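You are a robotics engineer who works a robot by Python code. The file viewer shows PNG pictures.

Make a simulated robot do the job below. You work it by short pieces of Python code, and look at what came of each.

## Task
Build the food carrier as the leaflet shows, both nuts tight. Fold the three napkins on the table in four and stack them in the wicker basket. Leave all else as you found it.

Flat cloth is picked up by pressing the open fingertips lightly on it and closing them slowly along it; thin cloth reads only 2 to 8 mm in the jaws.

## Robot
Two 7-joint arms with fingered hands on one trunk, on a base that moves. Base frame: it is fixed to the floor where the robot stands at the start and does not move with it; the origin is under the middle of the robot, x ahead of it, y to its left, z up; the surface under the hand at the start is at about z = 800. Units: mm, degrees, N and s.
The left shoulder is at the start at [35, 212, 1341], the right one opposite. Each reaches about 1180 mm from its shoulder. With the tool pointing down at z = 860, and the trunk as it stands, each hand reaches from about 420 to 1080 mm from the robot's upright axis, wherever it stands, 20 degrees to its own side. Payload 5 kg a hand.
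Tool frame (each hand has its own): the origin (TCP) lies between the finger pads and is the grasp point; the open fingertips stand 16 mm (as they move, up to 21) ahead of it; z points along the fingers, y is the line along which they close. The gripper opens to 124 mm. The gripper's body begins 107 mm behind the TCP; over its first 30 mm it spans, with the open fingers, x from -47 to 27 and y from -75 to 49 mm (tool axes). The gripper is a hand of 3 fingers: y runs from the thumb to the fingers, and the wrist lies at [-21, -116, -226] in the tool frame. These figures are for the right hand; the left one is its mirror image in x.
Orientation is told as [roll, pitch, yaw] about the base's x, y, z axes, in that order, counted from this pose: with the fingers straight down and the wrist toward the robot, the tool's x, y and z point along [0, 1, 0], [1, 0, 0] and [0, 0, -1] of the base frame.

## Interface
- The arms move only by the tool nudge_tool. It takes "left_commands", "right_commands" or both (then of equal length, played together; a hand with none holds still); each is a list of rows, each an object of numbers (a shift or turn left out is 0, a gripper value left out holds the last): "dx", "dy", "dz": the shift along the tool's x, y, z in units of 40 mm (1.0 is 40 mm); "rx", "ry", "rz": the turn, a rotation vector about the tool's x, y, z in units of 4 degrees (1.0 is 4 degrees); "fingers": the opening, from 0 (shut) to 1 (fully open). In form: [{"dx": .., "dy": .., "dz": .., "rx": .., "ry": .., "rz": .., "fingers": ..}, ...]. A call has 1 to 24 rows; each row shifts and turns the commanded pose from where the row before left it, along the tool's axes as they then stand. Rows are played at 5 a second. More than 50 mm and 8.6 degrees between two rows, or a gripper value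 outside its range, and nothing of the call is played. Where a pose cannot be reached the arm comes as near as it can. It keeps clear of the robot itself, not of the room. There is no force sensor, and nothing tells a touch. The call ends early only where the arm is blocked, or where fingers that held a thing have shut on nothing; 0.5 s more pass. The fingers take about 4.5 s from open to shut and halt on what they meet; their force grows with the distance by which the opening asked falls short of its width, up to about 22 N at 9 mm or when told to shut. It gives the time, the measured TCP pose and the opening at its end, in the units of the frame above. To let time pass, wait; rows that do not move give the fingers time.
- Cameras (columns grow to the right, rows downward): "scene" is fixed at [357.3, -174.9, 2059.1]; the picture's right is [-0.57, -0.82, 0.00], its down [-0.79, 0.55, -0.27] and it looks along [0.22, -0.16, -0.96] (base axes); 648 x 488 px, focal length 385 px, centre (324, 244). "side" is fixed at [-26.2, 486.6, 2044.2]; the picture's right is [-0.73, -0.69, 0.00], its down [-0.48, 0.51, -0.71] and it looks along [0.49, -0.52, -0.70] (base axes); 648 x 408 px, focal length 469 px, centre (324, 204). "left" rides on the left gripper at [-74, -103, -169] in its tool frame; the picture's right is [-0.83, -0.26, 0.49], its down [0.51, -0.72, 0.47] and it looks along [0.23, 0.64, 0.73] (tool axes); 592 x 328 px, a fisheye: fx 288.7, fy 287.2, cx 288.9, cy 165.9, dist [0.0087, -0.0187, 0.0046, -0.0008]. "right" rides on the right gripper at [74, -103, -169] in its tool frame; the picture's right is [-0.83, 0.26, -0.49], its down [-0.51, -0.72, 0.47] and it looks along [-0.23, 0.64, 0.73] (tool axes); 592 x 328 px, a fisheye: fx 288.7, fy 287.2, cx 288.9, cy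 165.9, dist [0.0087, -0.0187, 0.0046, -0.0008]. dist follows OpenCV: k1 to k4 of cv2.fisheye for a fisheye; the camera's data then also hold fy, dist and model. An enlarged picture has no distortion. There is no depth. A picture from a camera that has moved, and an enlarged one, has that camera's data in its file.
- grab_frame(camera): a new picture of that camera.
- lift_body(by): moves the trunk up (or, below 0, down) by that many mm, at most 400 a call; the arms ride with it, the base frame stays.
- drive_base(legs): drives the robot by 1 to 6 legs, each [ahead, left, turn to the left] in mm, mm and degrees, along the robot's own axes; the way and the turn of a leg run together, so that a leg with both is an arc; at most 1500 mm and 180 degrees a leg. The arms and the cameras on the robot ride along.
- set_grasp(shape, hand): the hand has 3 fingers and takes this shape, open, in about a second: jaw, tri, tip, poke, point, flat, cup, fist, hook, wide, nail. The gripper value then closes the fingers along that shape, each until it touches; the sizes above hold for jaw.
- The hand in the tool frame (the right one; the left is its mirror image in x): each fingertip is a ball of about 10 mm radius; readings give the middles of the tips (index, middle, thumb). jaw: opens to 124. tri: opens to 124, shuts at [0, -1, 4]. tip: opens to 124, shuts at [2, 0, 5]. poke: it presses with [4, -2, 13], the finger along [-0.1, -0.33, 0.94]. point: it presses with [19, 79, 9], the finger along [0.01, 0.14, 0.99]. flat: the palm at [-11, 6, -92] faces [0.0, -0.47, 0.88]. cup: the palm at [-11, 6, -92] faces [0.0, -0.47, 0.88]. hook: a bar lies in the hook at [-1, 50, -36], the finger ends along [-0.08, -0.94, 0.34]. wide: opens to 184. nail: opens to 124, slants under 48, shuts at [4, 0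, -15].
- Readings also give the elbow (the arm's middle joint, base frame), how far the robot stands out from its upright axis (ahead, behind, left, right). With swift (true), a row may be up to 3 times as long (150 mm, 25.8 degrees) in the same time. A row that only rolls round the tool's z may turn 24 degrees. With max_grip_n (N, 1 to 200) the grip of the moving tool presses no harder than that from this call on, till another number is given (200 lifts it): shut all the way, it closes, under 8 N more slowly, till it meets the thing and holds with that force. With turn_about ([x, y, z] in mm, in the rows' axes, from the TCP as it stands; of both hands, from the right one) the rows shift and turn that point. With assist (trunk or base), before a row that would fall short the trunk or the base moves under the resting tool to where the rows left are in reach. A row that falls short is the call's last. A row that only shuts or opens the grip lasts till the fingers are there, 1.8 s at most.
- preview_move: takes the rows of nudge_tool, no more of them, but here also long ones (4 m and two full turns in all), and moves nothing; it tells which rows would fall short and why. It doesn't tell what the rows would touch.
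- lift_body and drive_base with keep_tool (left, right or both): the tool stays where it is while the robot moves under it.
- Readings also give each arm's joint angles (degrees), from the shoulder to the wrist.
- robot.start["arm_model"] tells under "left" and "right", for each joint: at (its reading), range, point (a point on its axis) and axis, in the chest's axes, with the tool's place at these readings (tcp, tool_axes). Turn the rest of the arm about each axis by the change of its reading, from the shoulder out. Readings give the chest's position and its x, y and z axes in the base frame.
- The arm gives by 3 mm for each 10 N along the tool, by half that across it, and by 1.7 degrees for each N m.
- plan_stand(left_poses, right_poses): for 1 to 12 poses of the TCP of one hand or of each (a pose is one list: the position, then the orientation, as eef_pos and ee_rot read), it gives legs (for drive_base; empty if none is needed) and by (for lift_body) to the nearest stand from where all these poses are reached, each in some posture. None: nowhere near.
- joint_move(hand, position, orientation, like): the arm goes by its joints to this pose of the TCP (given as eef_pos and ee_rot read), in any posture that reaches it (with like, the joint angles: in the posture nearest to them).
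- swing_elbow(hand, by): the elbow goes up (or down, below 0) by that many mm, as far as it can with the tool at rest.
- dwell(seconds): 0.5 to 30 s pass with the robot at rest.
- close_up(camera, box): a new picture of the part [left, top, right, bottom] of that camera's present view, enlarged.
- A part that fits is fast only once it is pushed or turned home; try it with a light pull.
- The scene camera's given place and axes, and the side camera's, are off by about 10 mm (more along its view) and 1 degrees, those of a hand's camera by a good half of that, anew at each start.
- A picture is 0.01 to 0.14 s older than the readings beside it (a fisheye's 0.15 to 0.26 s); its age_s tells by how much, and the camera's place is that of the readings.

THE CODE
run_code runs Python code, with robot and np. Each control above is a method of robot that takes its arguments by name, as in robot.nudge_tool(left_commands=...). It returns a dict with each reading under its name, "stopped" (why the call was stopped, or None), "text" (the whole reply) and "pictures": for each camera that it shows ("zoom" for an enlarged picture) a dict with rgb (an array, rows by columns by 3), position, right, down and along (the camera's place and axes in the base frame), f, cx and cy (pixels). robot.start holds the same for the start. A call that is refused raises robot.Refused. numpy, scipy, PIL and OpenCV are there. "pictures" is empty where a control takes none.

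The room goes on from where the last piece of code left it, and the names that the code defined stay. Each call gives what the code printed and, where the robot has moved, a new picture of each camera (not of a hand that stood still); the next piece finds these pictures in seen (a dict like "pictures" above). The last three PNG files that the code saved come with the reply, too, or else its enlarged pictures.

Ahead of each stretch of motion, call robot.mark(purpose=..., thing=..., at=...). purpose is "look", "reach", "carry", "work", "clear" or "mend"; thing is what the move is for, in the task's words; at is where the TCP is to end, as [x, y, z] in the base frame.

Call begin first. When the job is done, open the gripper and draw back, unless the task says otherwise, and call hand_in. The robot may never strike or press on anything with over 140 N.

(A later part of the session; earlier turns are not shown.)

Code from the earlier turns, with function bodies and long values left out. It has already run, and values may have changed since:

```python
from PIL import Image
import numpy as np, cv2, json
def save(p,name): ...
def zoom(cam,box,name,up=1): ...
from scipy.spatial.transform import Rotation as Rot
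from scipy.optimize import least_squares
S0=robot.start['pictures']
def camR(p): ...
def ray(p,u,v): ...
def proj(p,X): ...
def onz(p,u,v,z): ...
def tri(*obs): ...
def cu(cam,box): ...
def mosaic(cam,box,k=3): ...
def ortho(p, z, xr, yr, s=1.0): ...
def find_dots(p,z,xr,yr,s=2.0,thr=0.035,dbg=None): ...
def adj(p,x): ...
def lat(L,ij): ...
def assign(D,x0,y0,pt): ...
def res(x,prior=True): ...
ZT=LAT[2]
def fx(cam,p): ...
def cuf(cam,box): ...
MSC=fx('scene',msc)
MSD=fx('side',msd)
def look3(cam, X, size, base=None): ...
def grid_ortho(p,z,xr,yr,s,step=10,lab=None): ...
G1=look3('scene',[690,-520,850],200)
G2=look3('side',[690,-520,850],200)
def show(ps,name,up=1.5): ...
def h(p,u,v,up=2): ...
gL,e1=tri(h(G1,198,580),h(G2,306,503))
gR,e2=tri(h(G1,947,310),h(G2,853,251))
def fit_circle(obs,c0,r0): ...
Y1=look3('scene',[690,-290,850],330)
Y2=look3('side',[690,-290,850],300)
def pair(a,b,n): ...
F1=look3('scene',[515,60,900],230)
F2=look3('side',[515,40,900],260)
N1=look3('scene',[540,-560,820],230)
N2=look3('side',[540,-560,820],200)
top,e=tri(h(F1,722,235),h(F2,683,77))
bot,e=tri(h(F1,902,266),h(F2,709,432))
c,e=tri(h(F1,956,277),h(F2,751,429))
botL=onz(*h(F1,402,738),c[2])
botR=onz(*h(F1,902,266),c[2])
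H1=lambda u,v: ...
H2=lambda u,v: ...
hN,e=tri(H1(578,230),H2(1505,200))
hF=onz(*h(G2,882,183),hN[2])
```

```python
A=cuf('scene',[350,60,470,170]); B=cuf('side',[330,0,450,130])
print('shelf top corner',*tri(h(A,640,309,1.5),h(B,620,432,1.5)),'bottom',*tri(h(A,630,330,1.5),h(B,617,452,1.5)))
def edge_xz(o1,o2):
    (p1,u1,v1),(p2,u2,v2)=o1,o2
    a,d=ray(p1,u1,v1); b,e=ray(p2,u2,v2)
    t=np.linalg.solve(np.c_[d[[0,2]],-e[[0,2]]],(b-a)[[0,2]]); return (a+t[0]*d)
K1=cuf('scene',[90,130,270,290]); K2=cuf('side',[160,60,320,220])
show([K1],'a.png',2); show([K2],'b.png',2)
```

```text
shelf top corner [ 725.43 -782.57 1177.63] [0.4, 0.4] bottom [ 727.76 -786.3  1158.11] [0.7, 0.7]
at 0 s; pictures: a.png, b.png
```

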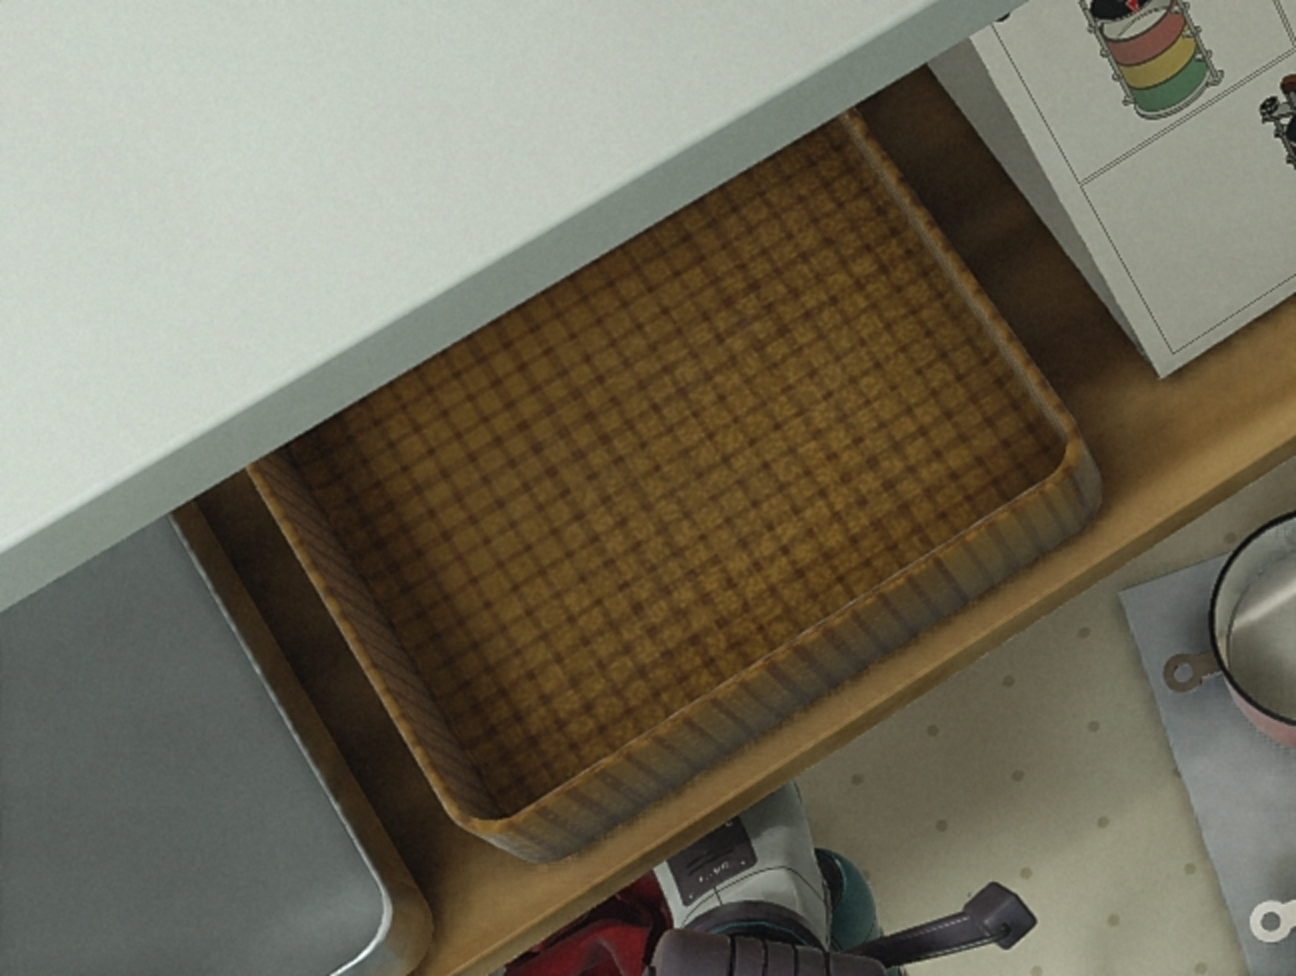

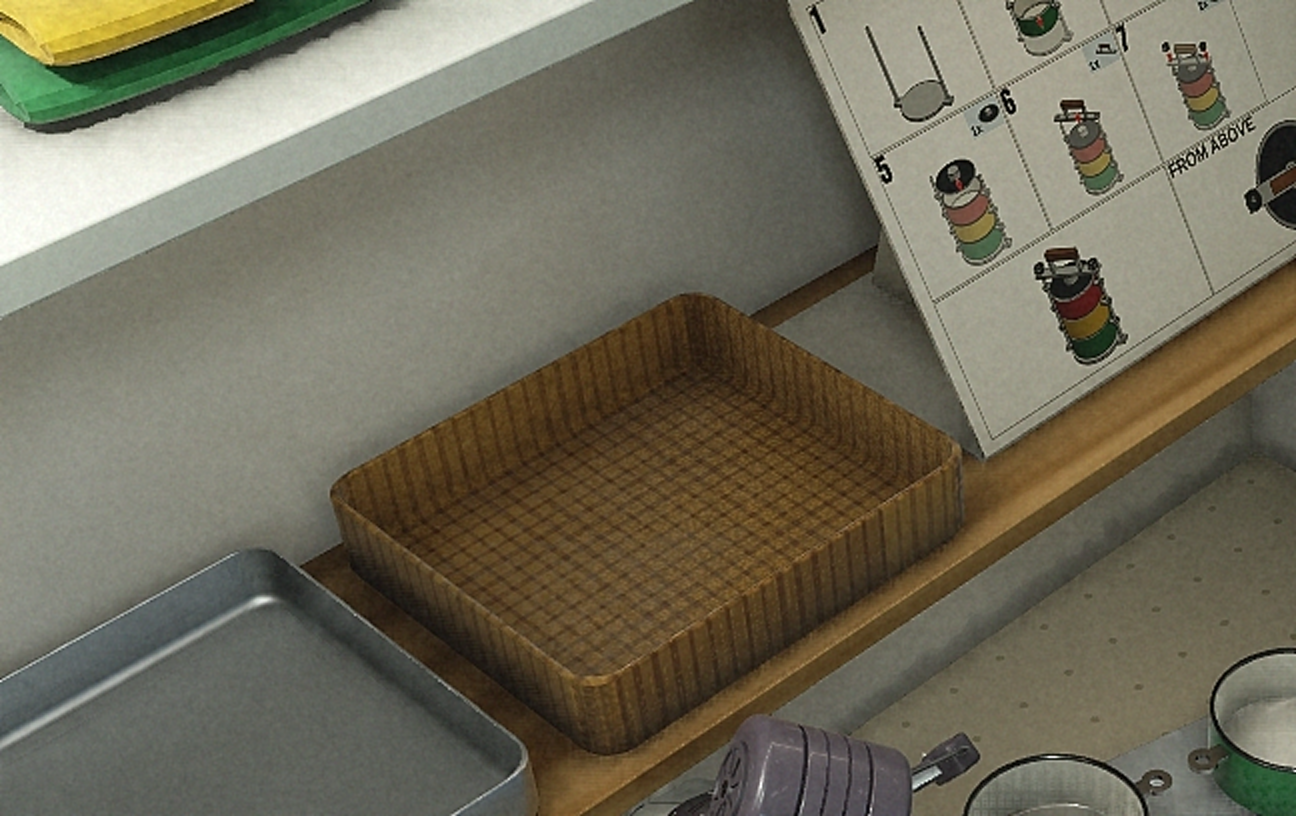

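```python
print('upper shelf bottom edge',edge_xz(h(K1,500,325),h(K2,350,159)),'top edge',edge_xz(h(K1,500,264),h(K2,350,107)))
print('lower shelf bottom edge',edge_xz(h(K1,1000,640),h(K2,1000,574)))
br=edge_xz(h(K1,800,643),h(K2,780,577)); print('basket front rim',br)
for a in [(333,490),(690,293),(960,447),(590,682)]: print(onz(*h(K2,*a),br[2]))
for a in [(250,468),(470,823),(1078,445),(850,110)]: print(onz(*h(K1,*a),br[2]))
print('table back edge',onz(*h(K2,1000,635),ZT),onz(*h(K2,1255,456),ZT))
print('tray rim', onz(*h(K2,528,760),1215))
a=grid_ortho(MSC,ZT,(330,1000),(-800,900),1.1,50,50); b=grid_ortho(MSD,ZT,(330,1000),(-800,900),1.1,50,50)
Image.fromarray(np.vstack([a,b])).save('a.png')
```

```text
upper shelf bottom edge [ 676.26 -123.12 1597.76] top edge [ 676.45 -132.01 1616.12]
lower shelf bottom edge [ 737.59 -167.85 1134.31]
basket front rim [ 742.88 -107.46 1226.74]
[ 973.97   22.15 1226.74]
[ 976.78 -232.63 1226.74]
[ 752.56 -237.93 1226.74]
[ 752.05   22.16 1226.74]
[ 925.17   28.96 1226.74]
[ 752.77   25.92 1226.74]
[ 750.28 -234.5  1226.74]
[ 925.15 -236.66 1226.74]
table back edge [ 962.42 -469.25  802.63] [ 963.14 -774.91  802.63]
tray rim [ 741.3   71.2 1215. ]
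at 0 s; pictures: a.png
```

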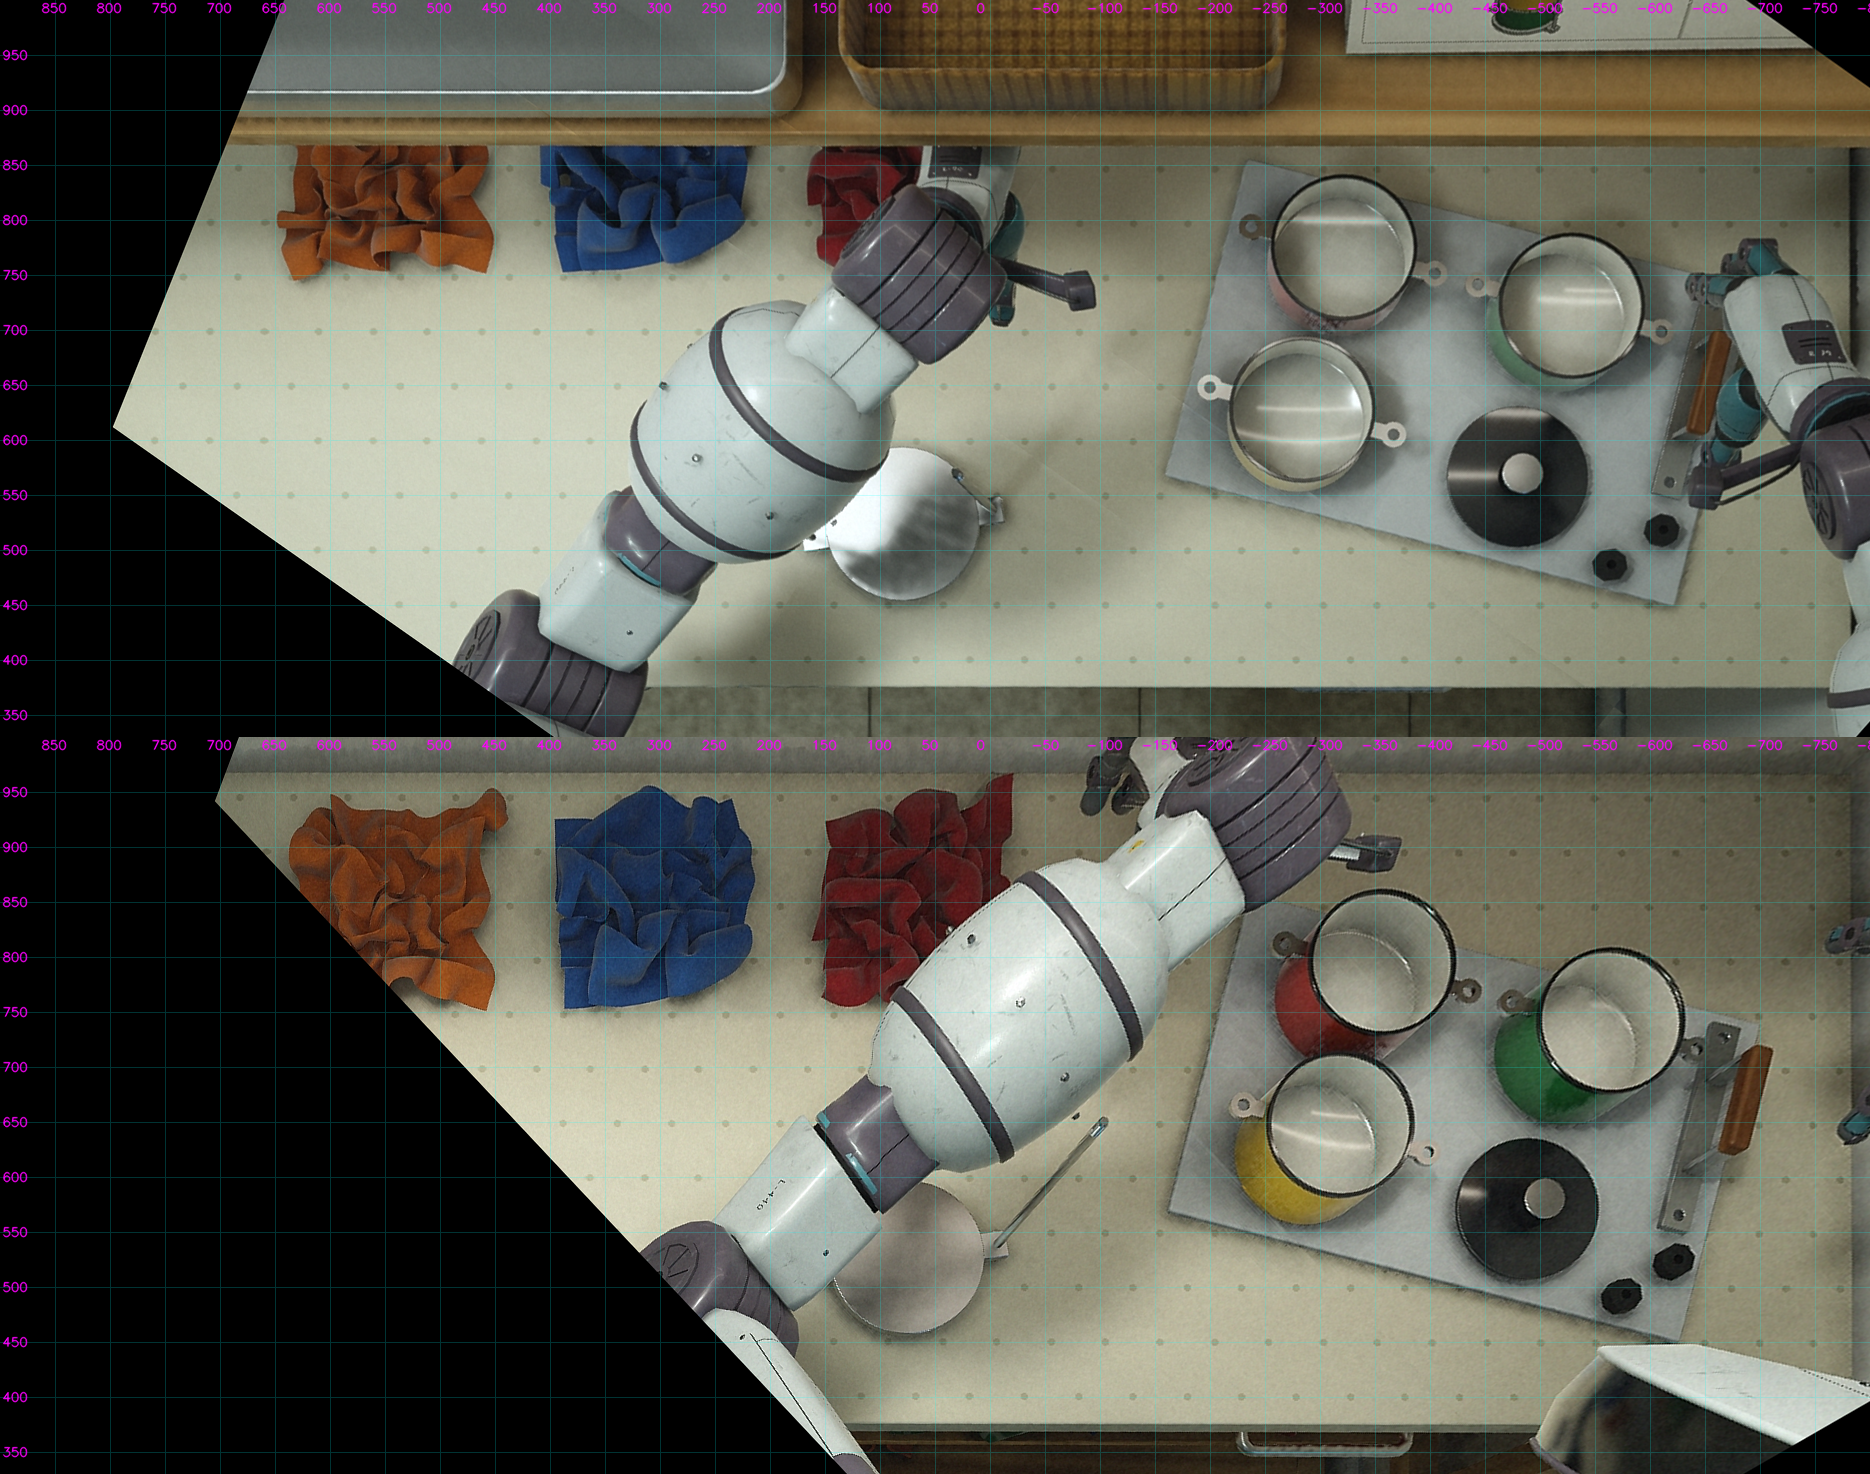

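```python
R0=np.array([[0,1,0],[1,0,0],[0,0,-1.]]).T
def RM(rpy): return Rot.from_euler('xyz',rpy,degrees=True).as_matrix()@R0
def RPY(R): return Rot.from_matrix(R@R0.T).as_euler('xyz',degrees=True)
ST=dict(robot.start)
def pose(hand): return np.array(ST[hand+'_eef_pos'],float),RM(ST[hand+'_ee_rot'])
def rows_from(p,R,path,fing=None):
    rows=[]
    for i,(q,Q) in enumerate(path):
        d=R.T@(q-p)/40; r=np.degrees(Rot.from_matrix(R.T@Q).as_rotvec())/4
        row=dict(dx=float(d[0]),dy=float(d[1]),dz=float(d[2]),rx=float(r[0]),ry=float(r[1]),rz=float(r[2]))
        if fing is not None and fing[i] is not None: row['fingers']=float(np.clip(fing[i],0,1))
        rows.append(row); p,R=q,Q
    return rows
p,R=pose('left')
r=robot.preview_move(left_commands=rows_from(p,R,[(np.array([700,100,1000.]),RM([0,0,0])),(np.array([620,400,1000.]),RM([0,0,0]))]))
print(r)
p,R=pose('right')
r=robot.preview_move(right_commands=rows_from(p,R,[(np.array([704,-511,950.]),RM([0,0,-14.5])),(np.array([704,-511,845.]),RM([0,0,-14.5])),(np.array([600,-400,1020.]),RM([0,0,0])),(np.array([523,78,1020.]),RM([0,0,8.7])),(np.array([523,78,845.]),RM([0,0,8.7]))]))
print(r)
```

```text
{'stopped': None, 'text': 'every row is in reach\nleft fingertips at the last pose, as now bent (base frame): [[691.0, 391.0, 996.0], [691.0, 416.0, 995.0], [548.0, 400.0, 998.0]]', 'every row is in reach': '', 'left fingertips at the last pose, as now bent (base frame)': [[691.0, 391.0, 996.0], [691.0, 416.0, 995.0], [548.0, 400.0, 998.0]], 'pictures': {}}
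{'stopped': None, 'text': 'right hand would fall short: row 4, 5 (row 4: the arm would meet the other arm; short by 95.0 mm and 2.0 degrees; another posture of the arm reaches the last pose; with assist the robot looks for a place from which the rows are in reach)\nright fingertips at the last pose, as now bent (base frame): [[592.0, 97.0, 841.0], [597.0, 73.0, 840.0], [452.0, 67.0, 843.0]]', 'right hand would fall short': 'row 4, 5 (row 4: the arm would meet the other arm; short by 95.0 mm and 2.0 degrees; another posture of the arm reaches the last pose; with assist the robot looks for a place from which the rows are in reach)', 'right fingertips at the last pose, as now bent (base frame)': [[592.0, 97.0, 841.0], [597.0, 73.0, 840.0], [452.0, 67.0, 843.0]], 'pictures': {}}
at 0 s; pictures: scene, side
```

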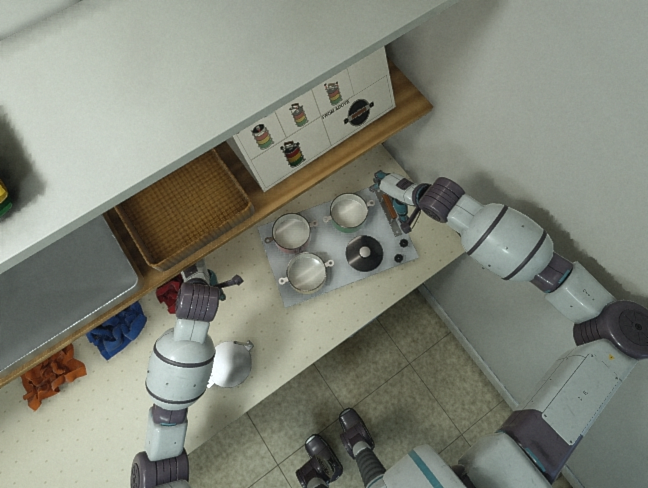

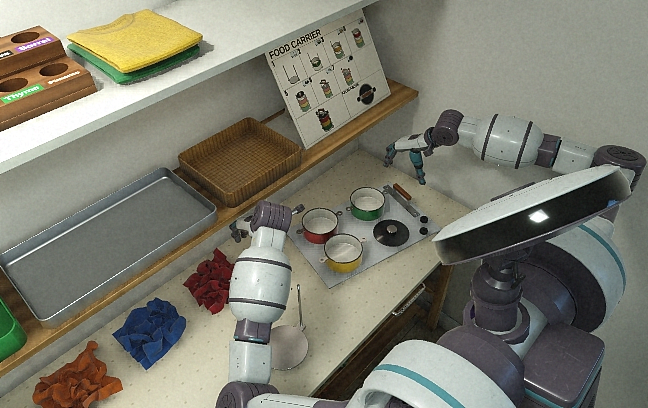

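```python
AM=robot.start['arm_model']
def chest(): return np.array(ST['chest position'],float),np.array(ST['chest axes'],float).T
def fk(hand,q,ch=None):
    m=AM[hand]; cp,cR=ch or chest()
    R=np.eye(3); t=np.zeros(3); P=[];Ax=[]
    for i in range(7):
        a=np.array(m['axis'][i]); a=a/np.linalg.norm(a); o=np.array(m['point'][i])
        P.append(R@o+t); Ax.append(R@a)
        Ri=Rot.from_rotvec(a*np.radians(q[i]-m['at'][i])).as_matrix()
        t=t+R@(o-Ri@o); R=R@Ri
    tcp=R@np.array(m['tcp'])+t; TR=R@np.array(m['tool_axes']).T
    return cR@tcp+cp,cR@TR,np.array(P)@cR.T+cp,np.array(Ax)@cR.T
for hd in('left','right'):
    a=fk(hd,ST[hd+'_joint angles']); print(a[0],RPY(a[1]),a[2][[1,3,5]],np.linalg.norm(a[2][3]-a[2][1]),np.linalg.norm(a[2][5]-a[2][3]))
def ik(hand,q,p,R,ch=None,it=30):
    q=np.array(q,float); rg=np.array(AM[hand]['range'])
    for _ in range(it):
        t,TR,P,Ax=fk(hand,q,ch)
        e=np.r_[(p-t)/300,Rot.from_matrix(R@TR.T).as_rotvec()]
        if np.linalg.norm(e)<1e-4: break
        J=np.vstack([np.cross(Ax,t-P).T/300,Ax.T])
        dq=J.T@np.linalg.solve(J@J.T+1e-4*np.eye(6),e)
        dq*=min(1,0.2/np.abs(dq).max())
        q=np.clip(q+np.degrees(dq),rg[:,0],rg[:,1])
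    return q,np.linalg.norm(e)*300
def segd(a,b,c,d):
    ts=np.linspace(0,1,25)[:,None]; X=a+(b-a)*ts; v=d-c
    u=np.clip(((X-c)@v)/(v@v),0,1)[:,None]; return np.linalg.norm(X-(c+u*v),axis=1).min()
RODS=[np.array([535.9,-3.3]),np.array([510.9,159.9])]
def spheres(hand,q,ch=None):
    t,TR,P,Ax=fk(hand,q,ch); S,E,W=P[1],P[3],P[5]; out=[]
    for f in np.linspace(0.2,1,6): out.append((S+(E-S)*f,72,'upper'))
    for f,r in [(0.15,62),(0.3,62),(0.45,60),(0.6,85),(0.7,88),(0.85,58),(1,66)]: out.append((E+(W-E)*f,r,'fore'))
    sx=1 if hand=='right' else -1
    for x,r in [([-21,-80,-180],52),([-15,-40,-135],48),([-10,10,-115],42),([74,-103,-169],22),([30,-95,-175],22)]:
        out.append((t+TR@(np.array(x)*[sx,1,1]),r,'hand'))
    return out,E,W
def boxd(X,lo,hi): return np.linalg.norm(np.maximum(np.maximum(np.array(lo)-X,X-np.array(hi)),0))
OBST={'shelf':([725,-790,1155],[1000,1500,1180]),'upshelf':([676,-790,1598],[1000,1500,1620]),'wallR':([-2000,-1500,0],[2000,-788,2500]),'wallB':([975,-2000,0],[2000,2000,2500]),
'table':([376,-790,700],[975,1500,803]),'basket':([742,-238,1178],[985,30,1228]),'tray':([738,65,1178],[985,600,1218]),'leaflet':([776,-700,1178],[985,-280,1500]),
'rodR':([531,-8,800],[541,2,1014]),'rodL':([506,155,800],[516,165,1014])}
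def clearance(hand,q,ch=None):
    sp,E,W=spheres(hand,q,ch); best=[]
    for n,(lo,hi) in OBST.items():
        d,w=min((boxd(c,lo,hi)-r,w) for c,r,w in sp); best.append((round(d),n,w))
    return sorted(best)[:2],E,W
def simpath(hand,path,every=3,q=None,ch=None):
    q=ST[hand+'_joint angles'] if q is None else q
    for i,(p,R) in enumerate(path):
        q,e=ik(hand,q,p,R,ch)
        if i%every==0 or i==len(path)-1:
            c,E,W=clearance(hand,q,ch); print(i,p.round(),'err',round(e),'q',q.round(),'E',E.round(),c)
    return q
from scipy.interpolate import PchipInterpolator
def spline(start,ways,v=40,w=7.0,n=None,ease=True):
    """smooth path through way poses (pos,rpy or R); v mm/row, w deg/row at most"""
    P=[start[0]]+[np.array(a,float) for a,b in ways]
    Rs=[start[1]]+[b if np.shape(b)==(3,3) else RM(b) for a,b in ways]
    from scipy.spatial.transform import RotationSpline,Slerp
    cost=[max(np.linalg.norm(P[i+1]-P[i])/v,np.degrees(Rot.from_matrix(Rs[i].T@Rs[i+1]).magnitude())/w,1e-3) for i in range(len(P)-1)]
    T=np.r_[0,np.cumsum(cost)]
    f=PchipInterpolator(T,np.array(P),axis=0); sl=Slerp(T,Rot.from_matrix(np.array(Rs)))
    tt=np.linspace(0,T[-1],400); X=f(tt); Q=sl(tt)
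    c=np.maximum(np.linalg.norm(np.diff(X,axis=0),axis=1)/v,np.degrees((Q[:-1].inv()*Q[1:]).magnitude())/w)+1e-9
    C=np.r_[0,np.cumsum(c)]
    if n is None: n=max(1,int(np.ceil(C[-1]+(1 if ease and C[-1]>1.5 else 0)-1e-6)))
    wt=np.ones(n)
    if ease and n>2: wt[0]=0.5; wt[-1]=0.5
    s=np.cumsum(wt)/wt.sum()*C[-1]; ts=np.clip(np.interp(s,C,tt),0,T[-1])
    return [(f(t),sl(t).as_matrix()) for t in ts]
lp=spline(pose('left'),[([715,60,985],[0,0,0]),([690,250,1000],[0,0,0]),([620,430,1000],[0,0,0])])
simpath('left',[pose('left')]+lp,1)
rp=spline(pose('right'),[([690,-520,950],[0,0,-14.5]),([704,-511,845],[0,0,-14.5]),([690,-500,950],[0,0,-14.5]),([560,-250,1040],[0,0,0]),([523,78,1060],[0,0,8.7]),([523,78,845],[0,0,8.7])])
simpath('right',[pose('right')]+rp,2)
```

```text
[749.23 -28.11 974.08] [-0.19  0.09  0.33] [[  35.09  211.9  1341.01]
 [ 379.29  309.22 1021.28]
 [ 633.69   -6.67 1199.64]] 479.764737895682 443.079594050344
[ 611.88 -581.71 1011.54] [-0.12 -0.63 -0.03] [[  35.09 -211.5  1341.01]
 [  58.65 -683.56 1258.29]
 [ 493.65 -602.58 1235.72]] 479.8276509608556 443.055220689265
0 [749. -29. 974.] err 0 q [ 59.  15. -46.  99.  15. -93.  47.] E [ 379.  309. 1021.] [(1, 'shelf', 'hand'), (25, 'basket', 'hand')]
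1 [741. -12. 976.] err 0 q [ 59.  17. -45. 101.  16. -94.  47.] E [ 372.  324. 1019.] [(2, 'shelf', 'hand'), (30, 'basket', 'hand')]
2 [727.  22. 981.] err 0 q [ 57.  20. -44. 105.  18. -94.  46.] E [ 358.  354. 1016.] [(7, 'shelf', 'hand'), (31, 'rodL', 'fore')]
3 [716.  57. 985.] err 0 q [ 55.  24. -42. 109.  20. -94.  45.] E [ 344.  383. 1016.] [(13, 'shelf', 'hand'), (37, 'tray', 'hand')]
4 [709.  93. 988.] err 0 q [ 54.  27. -39. 111.  22. -94.  44.] E [ 329.  412. 1019.] [(10, 'shelf', 'hand'), (35, 'tray', 'hand')]
5 [705. 130. 992.] err 0 q [ 53.  31. -37. 113.  25. -93.  43.] E [ 314.  439. 1024.] [(7, 'shelf', 'hand'), (32, 'tray', 'hand')]
6 [701. 166. 996.] err 0 q [ 51.  34. -35. 114.  27. -92.  41.] E [ 298.  466. 1030.] [(4, 'shelf', 'hand'), (30, 'tray', 'hand')]
7 [697. 203. 999.] err 0 q [ 50.  38. -32. 115.  30. -90.  39.] E [ 280.  491. 1038.] [(3, 'shelf', 'hand'), (29, 'tray', 'hand')]
8 [ 692.  240. 1000.] err 0 q [ 48.  42. -29. 115.  33. -88.  38.] E [ 261.  516. 1046.] [(4, 'shelf', 'hand'), (31, 'tray', 'hand')]
9 [ 684.  276. 1000.] err 0 q [ 46.  45. -27. 116.  35. -86.  36.] E [ 238.  540. 1056.] [(9, 'shelf', 'hand'), (35, 'tray', 'hand')]
10 [ 673.  312. 1000.] err 0 q [ 43.  49. -24. 116.  38. -83.  35.] E [ 213.  564. 1068.] [(16, 'shelf', 'hand'), (42, 'tray', 'hand')]
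11 [ 660.  346. 1000.] err 0 q [ 39.  53. -20. 117.  41. -80.  34.] E [ 186.  587. 1082.] [(26, 'shelf', 'hand'), (51, 'tray', 'hand')]
12 [ 645.  380. 1000.] err 0 q [ 35.  57. -17. 117.  44. -77.  32.] E [ 158.  608. 1100.] [(39, 'shelf', 'hand'), (62, 'tray', 'hand')]
13 [ 629.  414. 1000.] err 0 q [ 30.  62. -13. 117.  48. -73.  31.] E [ 128.  629. 1122.] [(53, 'shelf', 'hand'), (76, 'tray', 'hand')]
14 [ 620.  430. 1000.] err 0 q [ 27.  64. -10. 118.  49. -71.  31.] E [ 113.  638. 1135.] [(61, 'shelf', 'hand'), (83, 'tray', 'hand')]
0 [ 611. -581. 1011.] err 0 q [  7.  80.   4. 106.  68. -52.  19.] E [  59. -684. 1258.] [(32, 'wallR', 'upper'), (67, 'shelf', 'hand')]
2 [ 655. -547.  991.] err 0 q [ 29.  71. -14. 105.  55. -61.  28.] E [ 107. -661. 1189.] [(37, 'shelf', 'hand'), (55, 'wallR', 'upper')]
4 [ 694. -518.  933.] err 0 q [ 35.  61. -20. 100.  42. -66.  37.] E [ 150. -622. 1121.] [(66, 'shelf', 'hand'), (94, 'wallR', 'upper')]
6 [ 703. -513.  855.] err 0 q [ 33.  56. -23.  95.  37. -61.  36.] E [ 153. -601. 1086.] [(92, 'shelf', 'fore'), (115, 'wallR', 'upper')]
8 [ 697. -505.  913.] err 0 q [ 35.  59. -21. 100.  40. -66.  38.] E [ 153. -614. 1108.] [(75, 'shelf', 'hand'), (102, 'wallR', 'upper')]
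10 [ 671. -477.  977.] err 0 q [ 35.  63. -19. 108.  44. -71.  39.] E [ 145. -631. 1136.] [(36, 'shelf', 'hand'), (85, 'wallR', 'upper')]
12 [ 632. -415. 1006.] err 0 q [ 34.  64. -18. 118.  44. -75.  43.] E [ 138. -637. 1144.] [(49, 'shelf', 'hand'), (79, 'wallR', 'upper')]
14 [ 596. -347. 1024.] err 0 q [ 35.  62. -20. 127.  43. -81.  46.] E [ 147. -629. 1133.] [(79, 'shelf', 'hand'), (87, 'wallR', 'upper')]
16 [ 566. -275. 1037.] err 0 q [ 40.  57. -25. 134.  40. -89.  49.] E [ 177. -606. 1107.] [(107, 'shelf', 'hand'), (110, 'wallR', 'upper')]
18 [ 551. -198. 1045.] err 0 q [ 46.  49. -32. 137.  36. -97.  52.] E [ 228. -560. 1073.] [(121, 'shelf', 'hand'), (139, 'basket', 'hand')]
20 [ 542. -120. 1050.] err 0 q [  51.   39.  -39.  137.   31. -105.   54.] E [ 283. -497. 1046.] [(131, 'shelf', 'hand'), (148, 'basket', 'hand')]
22 [ 533.  -41. 1055.] err 0 q [  56.   30.  -47.  136.   26. -111.   57.] E [ 331. -427. 1030.] [(119, 'rodR', 'hand'), (139, 'shelf', 'hand')]
24 [ 526.   37. 1058.] err 0 q [  59.   21.  -53.  132.   22. -115.   59.] E [ 367. -353. 1025.] [(119, 'rodR', 'hand'), (146, 'shelf', 'hand')]
26 [ 523.   78. 1023.] err 0 q [  58.   18.  -58.  129.   19. -111.   60.] E [ 364. -334. 1014.] [(99, 'rodR', 'hand'), (109, 'rodL', 'hand')]
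28 [523.  78. 944.] err 0 q [  53.   21.  -62.  126.   13. -102.   61.] E [ 327. -357.  989.] [(39, 'rodR', 'hand'), (56, 'rodL', 'hand')]
30 [523.  78. 865.] err 0 q [ 49.  23. -66. 121.   8. -93.  62.] E [ 295. -371.  971.] [(23, 'rodR', 'hand'), (45, 'rodL', 'hand')]
31 [523.  78. 845.] err 0 q [ 48.  24. -67. 119.   7. -91.  62.] E [ 288. -373.  967.] [(23, 'rodR', 'hand'), (45, 'rodL', 'hand')]
at 0 s; pictures: none, as the robot has not moved
```

```python
CMD={'left':pose('left'),'right':pose('right')}
LOG=[]
def upd(r):
    for k,v in r.items():
        if k not in('pictures','text'): ST[k]=v
    if r.get('stopped'): print('STOPPED:',r['stopped']); print(r['text'])
    LOG.append({k:v for k,v in r.items() if k!='pictures'})
    return r
def stat(*hands):
    for hd in hands or ('left','right'):
        print(hd,ST[hd+'_eef_pos'],ST[hd+'_ee_rot'],'w',ST[hd+'_width'],'E',ST[hd+'_elbow'],'q',ST[hd+'_joint angles'],'tips',ST[hd+'_fingertips'],'| cmd',CMD[hd][0].round(1),RPY(CMD[hd][1]).round(1))
    print('t',ST['clock'],'chest',ST['chest position'],'base',ST['robot x, y, heading'])
def play(left=None,right=None,lf=None,rf=None,**kw):
    n=max(len(left or []),len(right or [])); a={}
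    P={}
    for hd,path,f in(('left',left,lf),('right',right,rf)):
        if path is None: continue
        path=list(path)+[path[-1]]*(n-len(path))
        if f is not None:
            f=[f]+[None]*(n-1) if np.isscalar(f) else list(f)+[None]*(n-len(f))
        P[hd]=(path,f)
    r=None
    for i in range(0,n,24):
        a={hd+'_commands':rows_from(*CMD[hd],path[i:i+24],None if f is None else f[i:i+24]) for hd,(path,f) in P.items()}
        r=upd(robot.nudge_tool(**a,**kw))
        for hd,(path,f) in P.items(): CMD[hd]=path[i:i+24][-1]
        if r.get('stopped'):
            for hd in P: CMD[hd]=pose(hd)
            break
    return r
def pv(left=None,right=None):
    a={}
    n=max(len(left or []),len(right or []))
    for hd,path in(('left',left),('right',right)):
        if path is not None:
            path=list(path)+[path[-1]]*(n-len(path))
            if n>24: path=[path[int(round(i))] for i in np.linspace(0,n-1,24)]
            a[hd+'_commands']=rows_from(*CMD[hd],path)
    t=robot.preview_move(**a)['text']; print(t); return 'every row is in reach' in t
lp=spline(CMD['left'],[([718,20,965],[0,0,0]),([690,200,955],[0,0,-12]),([640,350,955],[0,0,-42]),([545,390,950],[0,0,-75])])
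simpath('left',lp,2)
rp=spline(CMD['right'],[([690,-521,930],[0,0,-14.5]),([704.3,-511.5,890],[0,0,-14.5]),([704.3,-511.5,848],[0,0,-14.5])],v=25)
simpath('right',rp,2)
print(len(lp),len(rp)); pv(lp,rp)
```

```text
0 [737. -14. 971.] err 0 q [ 58.  17. -46. 102.  16. -94.  47.] E [ 370.  324. 1016.] [(8, 'shelf', 'hand'), (27, 'rodL', 'fore')]
2 [710.  55. 962.] err 0 q [ 54.  25. -43. 109.  20. -91.  44.] E [ 332.  390. 1009.] [(26, 'rodL', 'fore'), (32, 'shelf', 'hand')]
4 [700. 130. 957.] err 0 q [ 50.  33. -38. 112.  28. -85.  37.] E [ 295.  456. 1020.] [(41, 'shelf', 'hand'), (61, 'rodL', 'fore')]
6 [689. 204. 955.] err 0 q [ 47.  42. -34. 113.  37. -78.  29.] E [ 254.  517. 1043.] [(46, 'shelf', 'hand'), (72, 'tray', 'hand')]
8 [671. 278. 955.] err 0 q [ 44.  52. -30. 111.  53. -69.  11.] E [ 210.  577. 1083.] [(52, 'shelf', 'hand'), (78, 'tray', 'hand')]
10 [647. 341. 955.] err 0 q [ 41.  60. -27. 108.  71. -63. -10.] E [ 172.  617. 1124.] [(64, 'shelf', 'hand'), (90, 'tray', 'hand')]
12 [617. 368. 954.] err 0 q [ 38.  64. -26. 106.  84. -63. -29.] E [ 151.  635. 1148.] [(85, 'shelf', 'hand'), (108, 'tray', 'hand')]
14 [578. 385. 952.] err 0 q [ 35.  67. -24. 106.  95. -66. -46.] E [ 132.  648. 1167.] [(110, 'shelf', 'fore'), (123, 'tray', 'fore')]
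16 [545. 390. 950.] err 0 q [ 32.  70. -23. 107. 100. -69. -57.] E [ 118.  656. 1180.] [(123, 'shelf', 'fore'), (136, 'tray', 'fore')]
0 [ 620. -575. 1006.] err 0 q [ 14.  80.  -4. 106.  66. -52.  22.] E [  69. -682. 1255.] [(34, 'wallR', 'upper'), (60, 'shelf', 'hand')]
2 [ 652. -549.  981.] err 0 q [ 27.  71. -13. 104.  55. -60.  28.] E [ 103. -661. 1187.] [(45, 'shelf', 'hand'), (55, 'wallR', 'upper')]
4 [ 680. -528.  948.] err 0 q [ 33.  64. -18. 102.  46. -65.  34.] E [ 134. -635. 1139.] [(58, 'shelf', 'hand'), (81, 'wallR', 'upper')]
6 [ 701. -514.  907.] err 0 q [ 35.  58. -21.  98.  40. -65.  36.] E [ 154. -612. 1105.] [(75, 'shelf', 'hand'), (104, 'wallR', 'upper')]
8 [ 704. -512.  860.] err 0 q [ 34.  56. -22.  95.  37. -61.  36.] E [ 154. -600. 1085.] [(89, 'shelf', 'fore'), (116, 'wallR', 'upper')]
9 [ 704. -512.  848.] err 0 q [ 33.  55. -22.  94.  36. -60.  36.] E [ 154. -597. 1081.] [(94, 'shelf', 'fore'), (118, 'table', 'hand')]
17 10
every row is in reach
left fingertips at the last pose, as now bent (base frame): [[555.0, 319.0, 946.0], [579.0, 325.0, 945.0], [526.0, 459.0, 948.0]]
right fingertips at the last pose, as now bent (base frame): [[775.0, -521.0, 844.0], [770.0, -545.0, 843.0], [635.0, -494.0, 846.0]]
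at 0 s; pictures: scene, side
```

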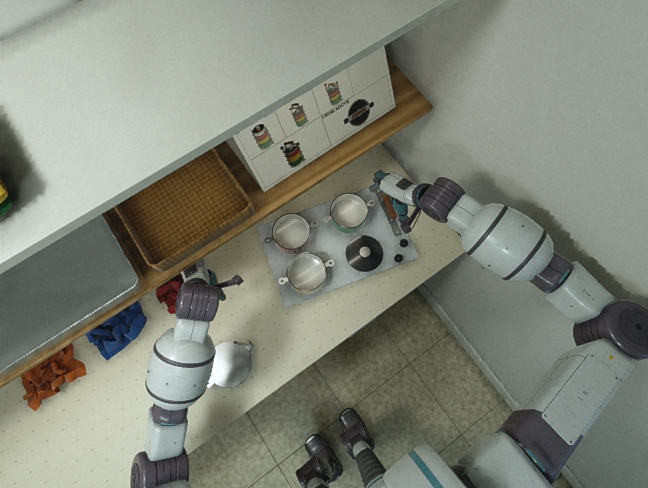

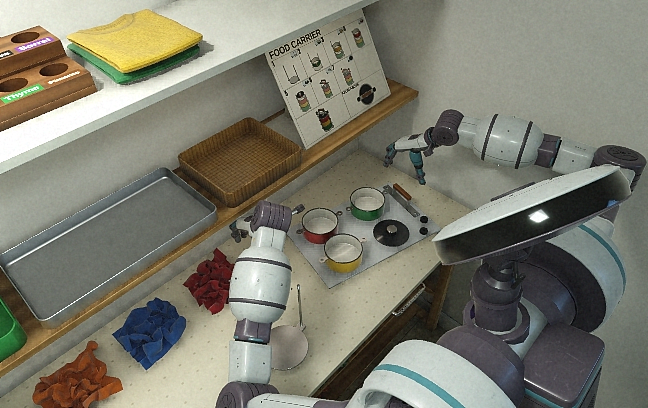

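```python
robot.mark(purpose='reach',thing='green pot of the food carrier (left arm makes room over the frame)',at=[704,-511,848])
upd(robot.set_grasp(shape='wide',hand='right')); stat('right')
lp=spline(CMD['left'],[([712,20,975],[0,0,0]),([690,200,965],[0,0,-12]),([640,350,955],[0,0,-42]),([545,390,950],[0,0,-75])])
rp=spline(CMD['right'],[([690,-521,930],[0,0,-14.5]),([704.3,-511.5,890],[0,0,-14.5]),([704.3,-511.5,848],[0,0,-14.5])],n=len(lp))
r=play(lp,rp,rf=0.86); stat()
```

```text
right [611.3, -581.4, 1010.8] [-0.1, -0.6, 0.0] w 181.9 E [57.9, -684.0, 1258.0] q [6.5, 80.3, 3.9, 106.0, 67.6, -51.9, 19.4] tips [[8.8, 100.4, -17.2], [-16.4, 100.5, -16.2], [0.7, -101.8, -18.7]] | cmd [ 611.3 -581.4 1010.8] [-0.1 -0.5  0. ]
t 0.9 chest [15.8, 0.2, 1346.3] base [2.2, 0.7, -0.0]
left [545.3, 390.0, 950.5] [0.3, 0.1, -75.0] w 123.8 E [115.8, 652.0, 1168.0] q [30.3, 68.3, -20.0, 107.3, 98.7, -70.2, -56.3] tips [[-9.1, 71.2, 3.7], [15.7, 70.5, 4.7], [-0.3, -72.1, 2.1]] | cmd [545. 390. 950.] [  0.   0. -75.]
right [704.3, -512.0, 848.3] [0.2, 0.0, -14.5] w 157.8 E [153.0, -592.1, 1074.0] q [32.4, 54.2, -20.6, 94.2, 36.1, -60.9, 34.7] tips [[8.8, 88.2, -6.7], [-15.5, 88.5, -6.3], [0.2, -89.8, -8.0]] | cmd [ 704.3 -511.5  848. ] [  0.    0.  -14.5]
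t 4.8 chest [15.4, 0.1, 1346.7] base [2.2, 0.7, -0.0]
at 5 s; pictures: scene, right, left, side
```

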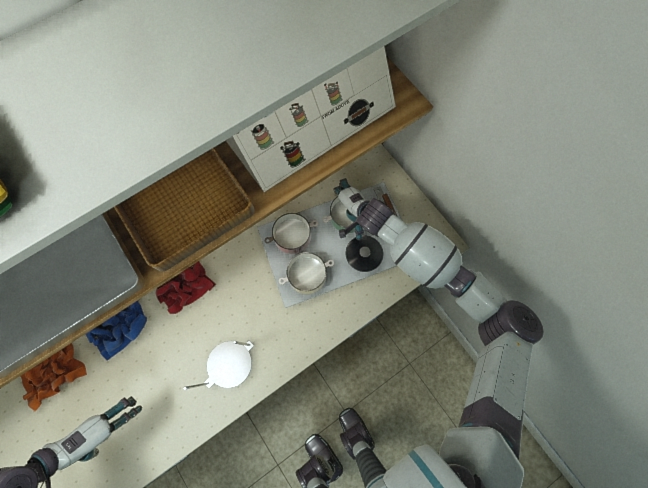

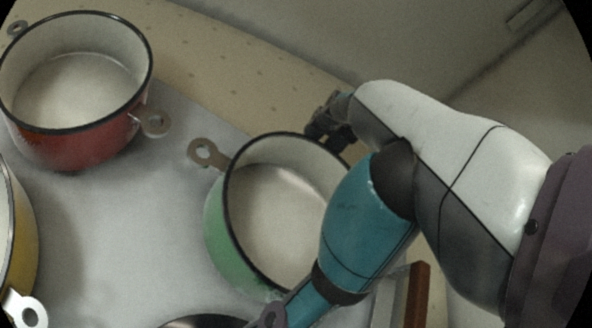

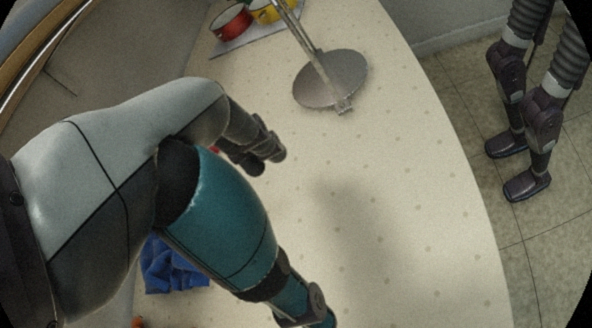

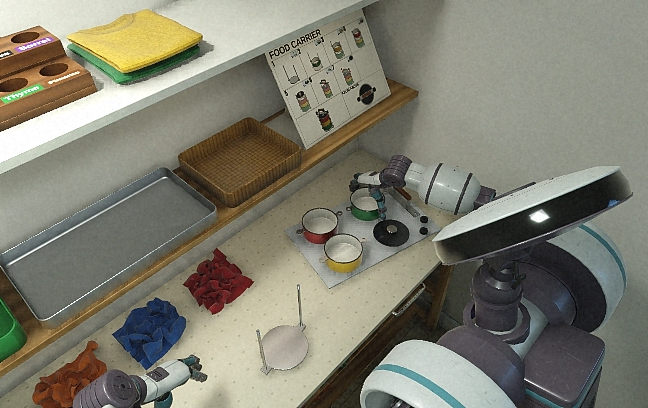

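```python
def tipsW(hd):
    p,R=pose(hd); return np.array(ST[hd+'_fingertips'])@R.T+p
def mark_img(p,X,col=(255,0,0),rad=None,up=2,im=None):
    if im is None: im=cv2.resize(p['rgb'],None,fx=up,fy=up,interpolation=cv2.INTER_CUBIC)
    X=np.atleast_2d(X)
    for x,(u,v) in zip(X,proj(p,X)):
        if not np.isfinite(u+v) or abs(u)+abs(v)>1e5: continue
        c=(int(round(((u+0.5)*up-0.5)*16)),int(round(((v+0.5)*up-0.5)*16)))
        rr=2 if rad is None else rad*p['f']/((x-p['position'])@camR(p)[:,2])*up
        cv2.circle(im,c,int(abs(rr)*16),col,1,cv2.LINE_AA,4)
    return im
A=look3('scene',[704,-511,850],230); B=look3('side',[704,-511,850],200)
show([mark_img(A,tipsW('right'),rad=10,up=1.5),mark_img(B,tipsW('right'),rad=10,up=1.5)],'a.png',1)
F1=look3('scene',[520,90,910],230); F2=look3('side',[523,78,900],260)
show([F1],'b.png',2); show([F2],'c.png',2)
HV=[('left',S0['left'],robot.start['left_eef_pos'],robot.start['left_ee_rot']),('right',S0['right'],robot.start['right_eef_pos'],robot.start['right_ee_rot'])]
HV+= [(hd,seen[hd],ST[hd+'_eef_pos'],ST[hd+'_ee_rot']) for hd in('left','right')]
```

```text
at 5 s; pictures: a.png, b.png, c.png
```

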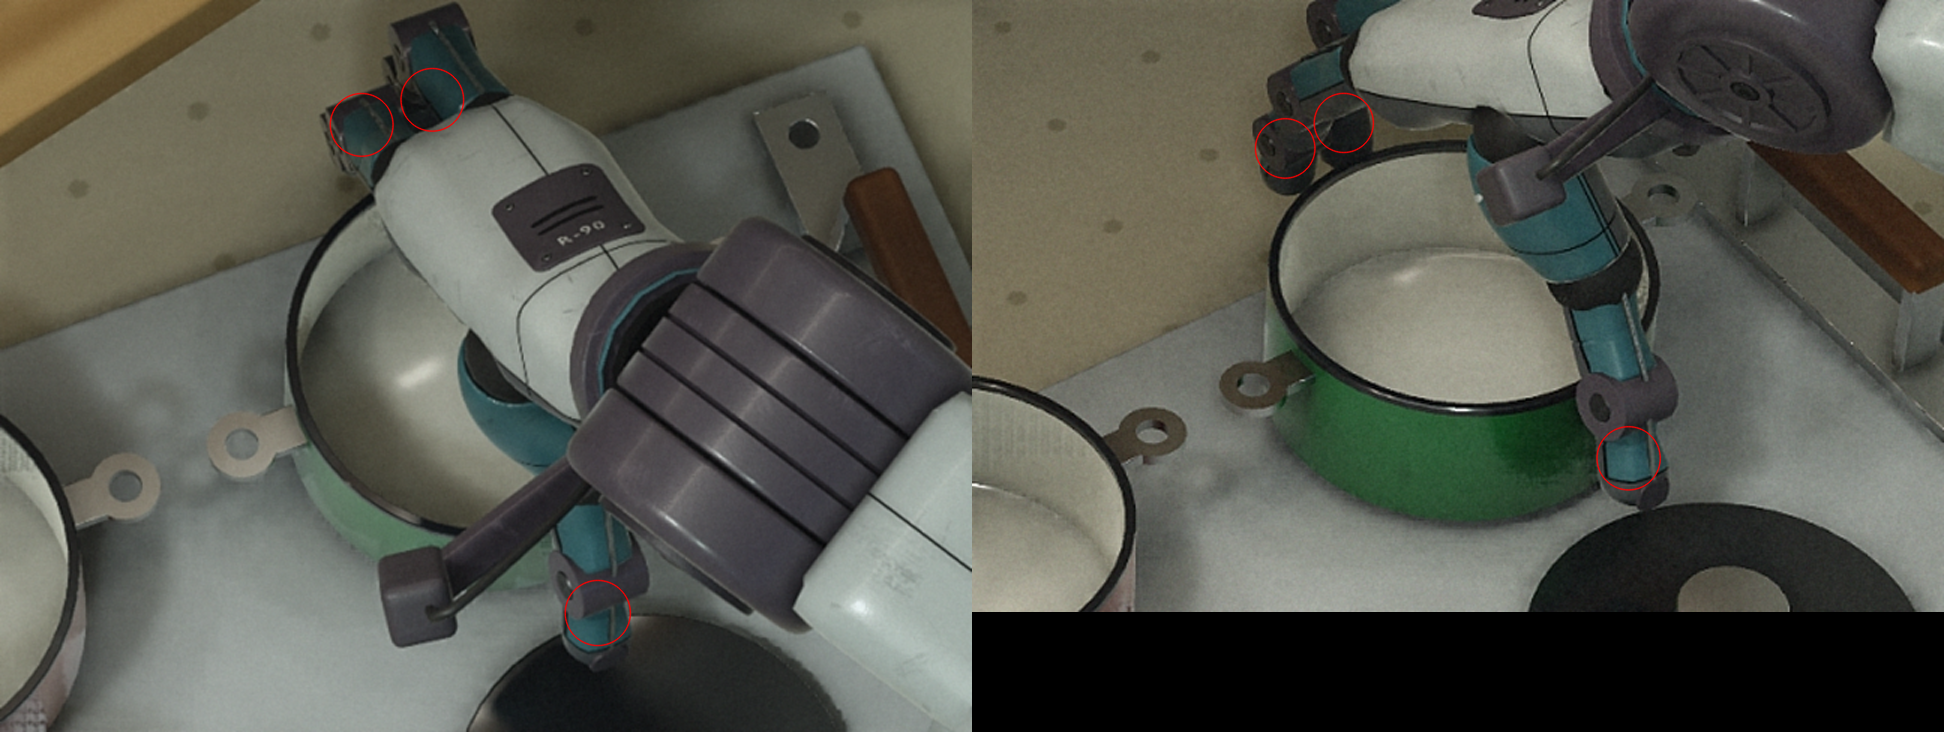

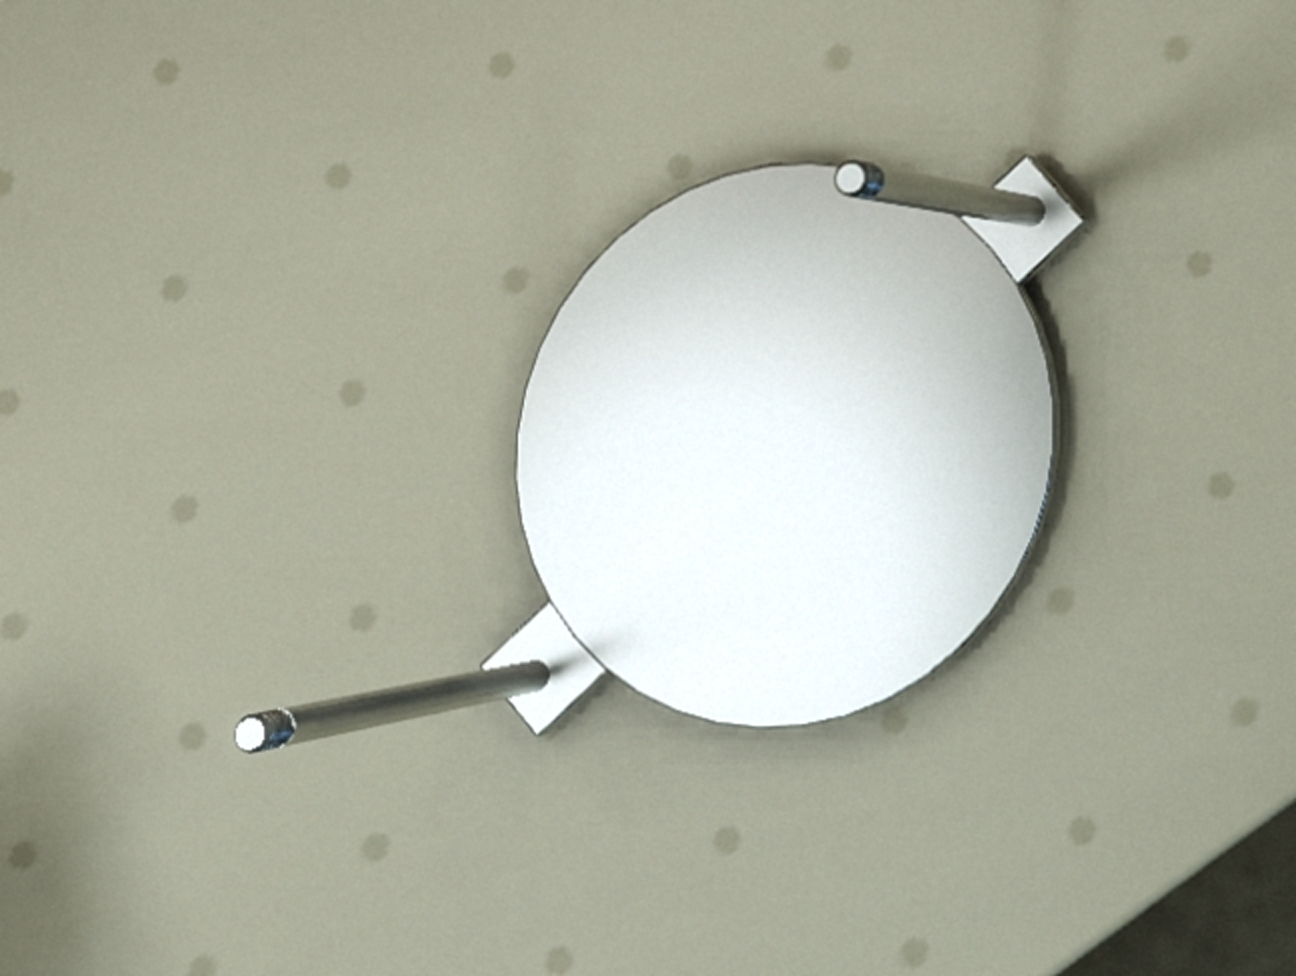

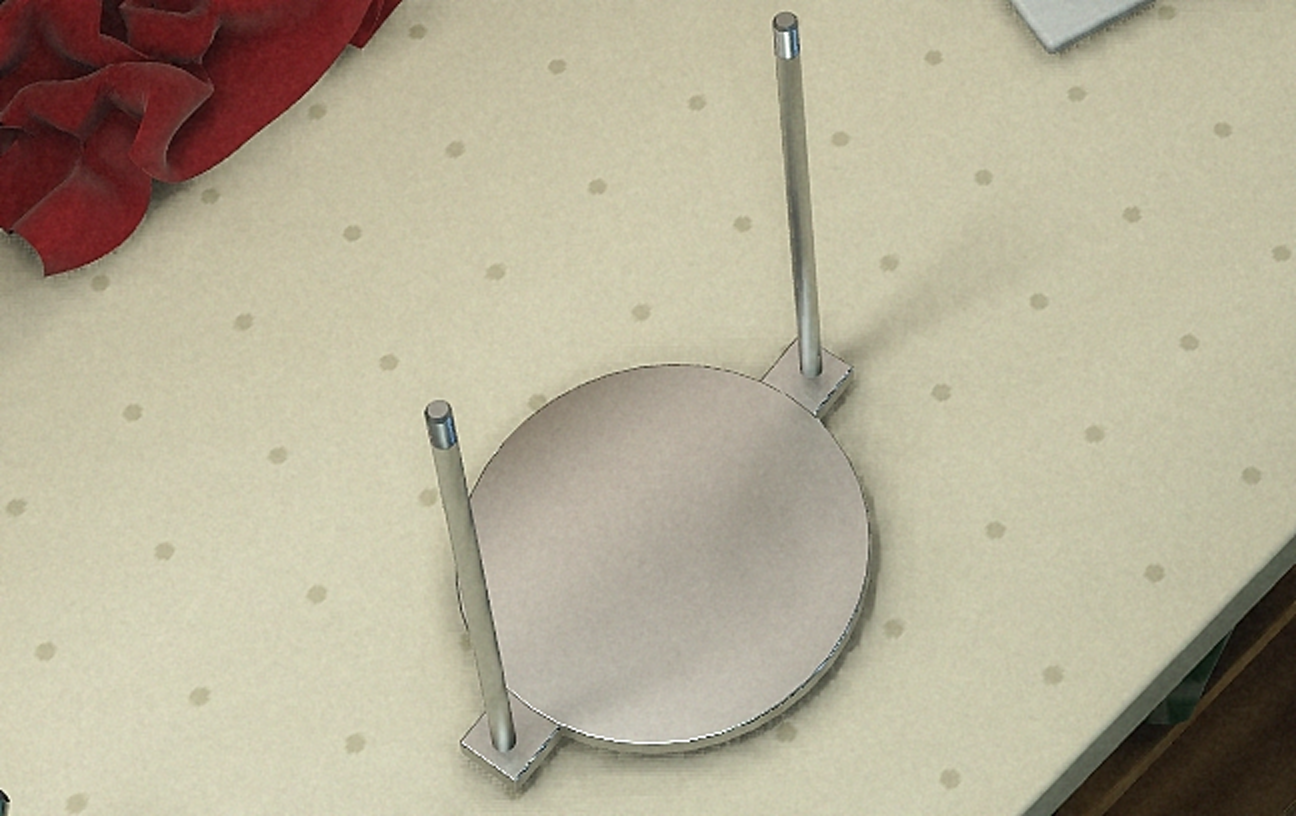

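```python
tR,e1=tri(h(F1,851,178),h(F2,785,19)); tL,e2=tri(h(F1,250,734),h(F2,438,409))
pair((tL,e2),(tR,e1),'rod tops')
print('thread end',tri(h(F1,281,727),h(F2,443,441)))
robot.mark(purpose='reach',thing='green pot',at=[707,-513,848])
p,R=CMD['right']
q=p+R@np.array([0,3,0])
r=play(right=[(q,R),(q,R)],rf=[0.75,0.55]); stat('right')
```

```text
rod tops [ 512.61  160.01 1014.06] [0.4, 0.4] [ 536.92   -3.51 1013.67] [0.5, 0.5] len 165.3 mid [ 524.77   78.25 1013.87] yaw 8.45
thread end (array([512.79, 159.95, 995.81]), [0.7, 0.7])
right [706.9, -512.7, 849.3] [0.2, 0.2, -14.5] w 123.8 E [154.8, -591.0, 1074.0] q [33.0, 54.0, -20.7, 93.7, 36.4, -61.0, 34.3] tips [[9.4, 70.1, 4.4], [-15.7, 65.4, 4.6], [0.3, -76.1, 0.2]] | cmd [ 707.2 -512.3  848. ] [  0.    0.  -14.5]
t 6.5 chest [15.4, 0.3, 1346.7] base [2.2, 0.7, -0.0]
at 6 s; pictures: scene, right, side
```

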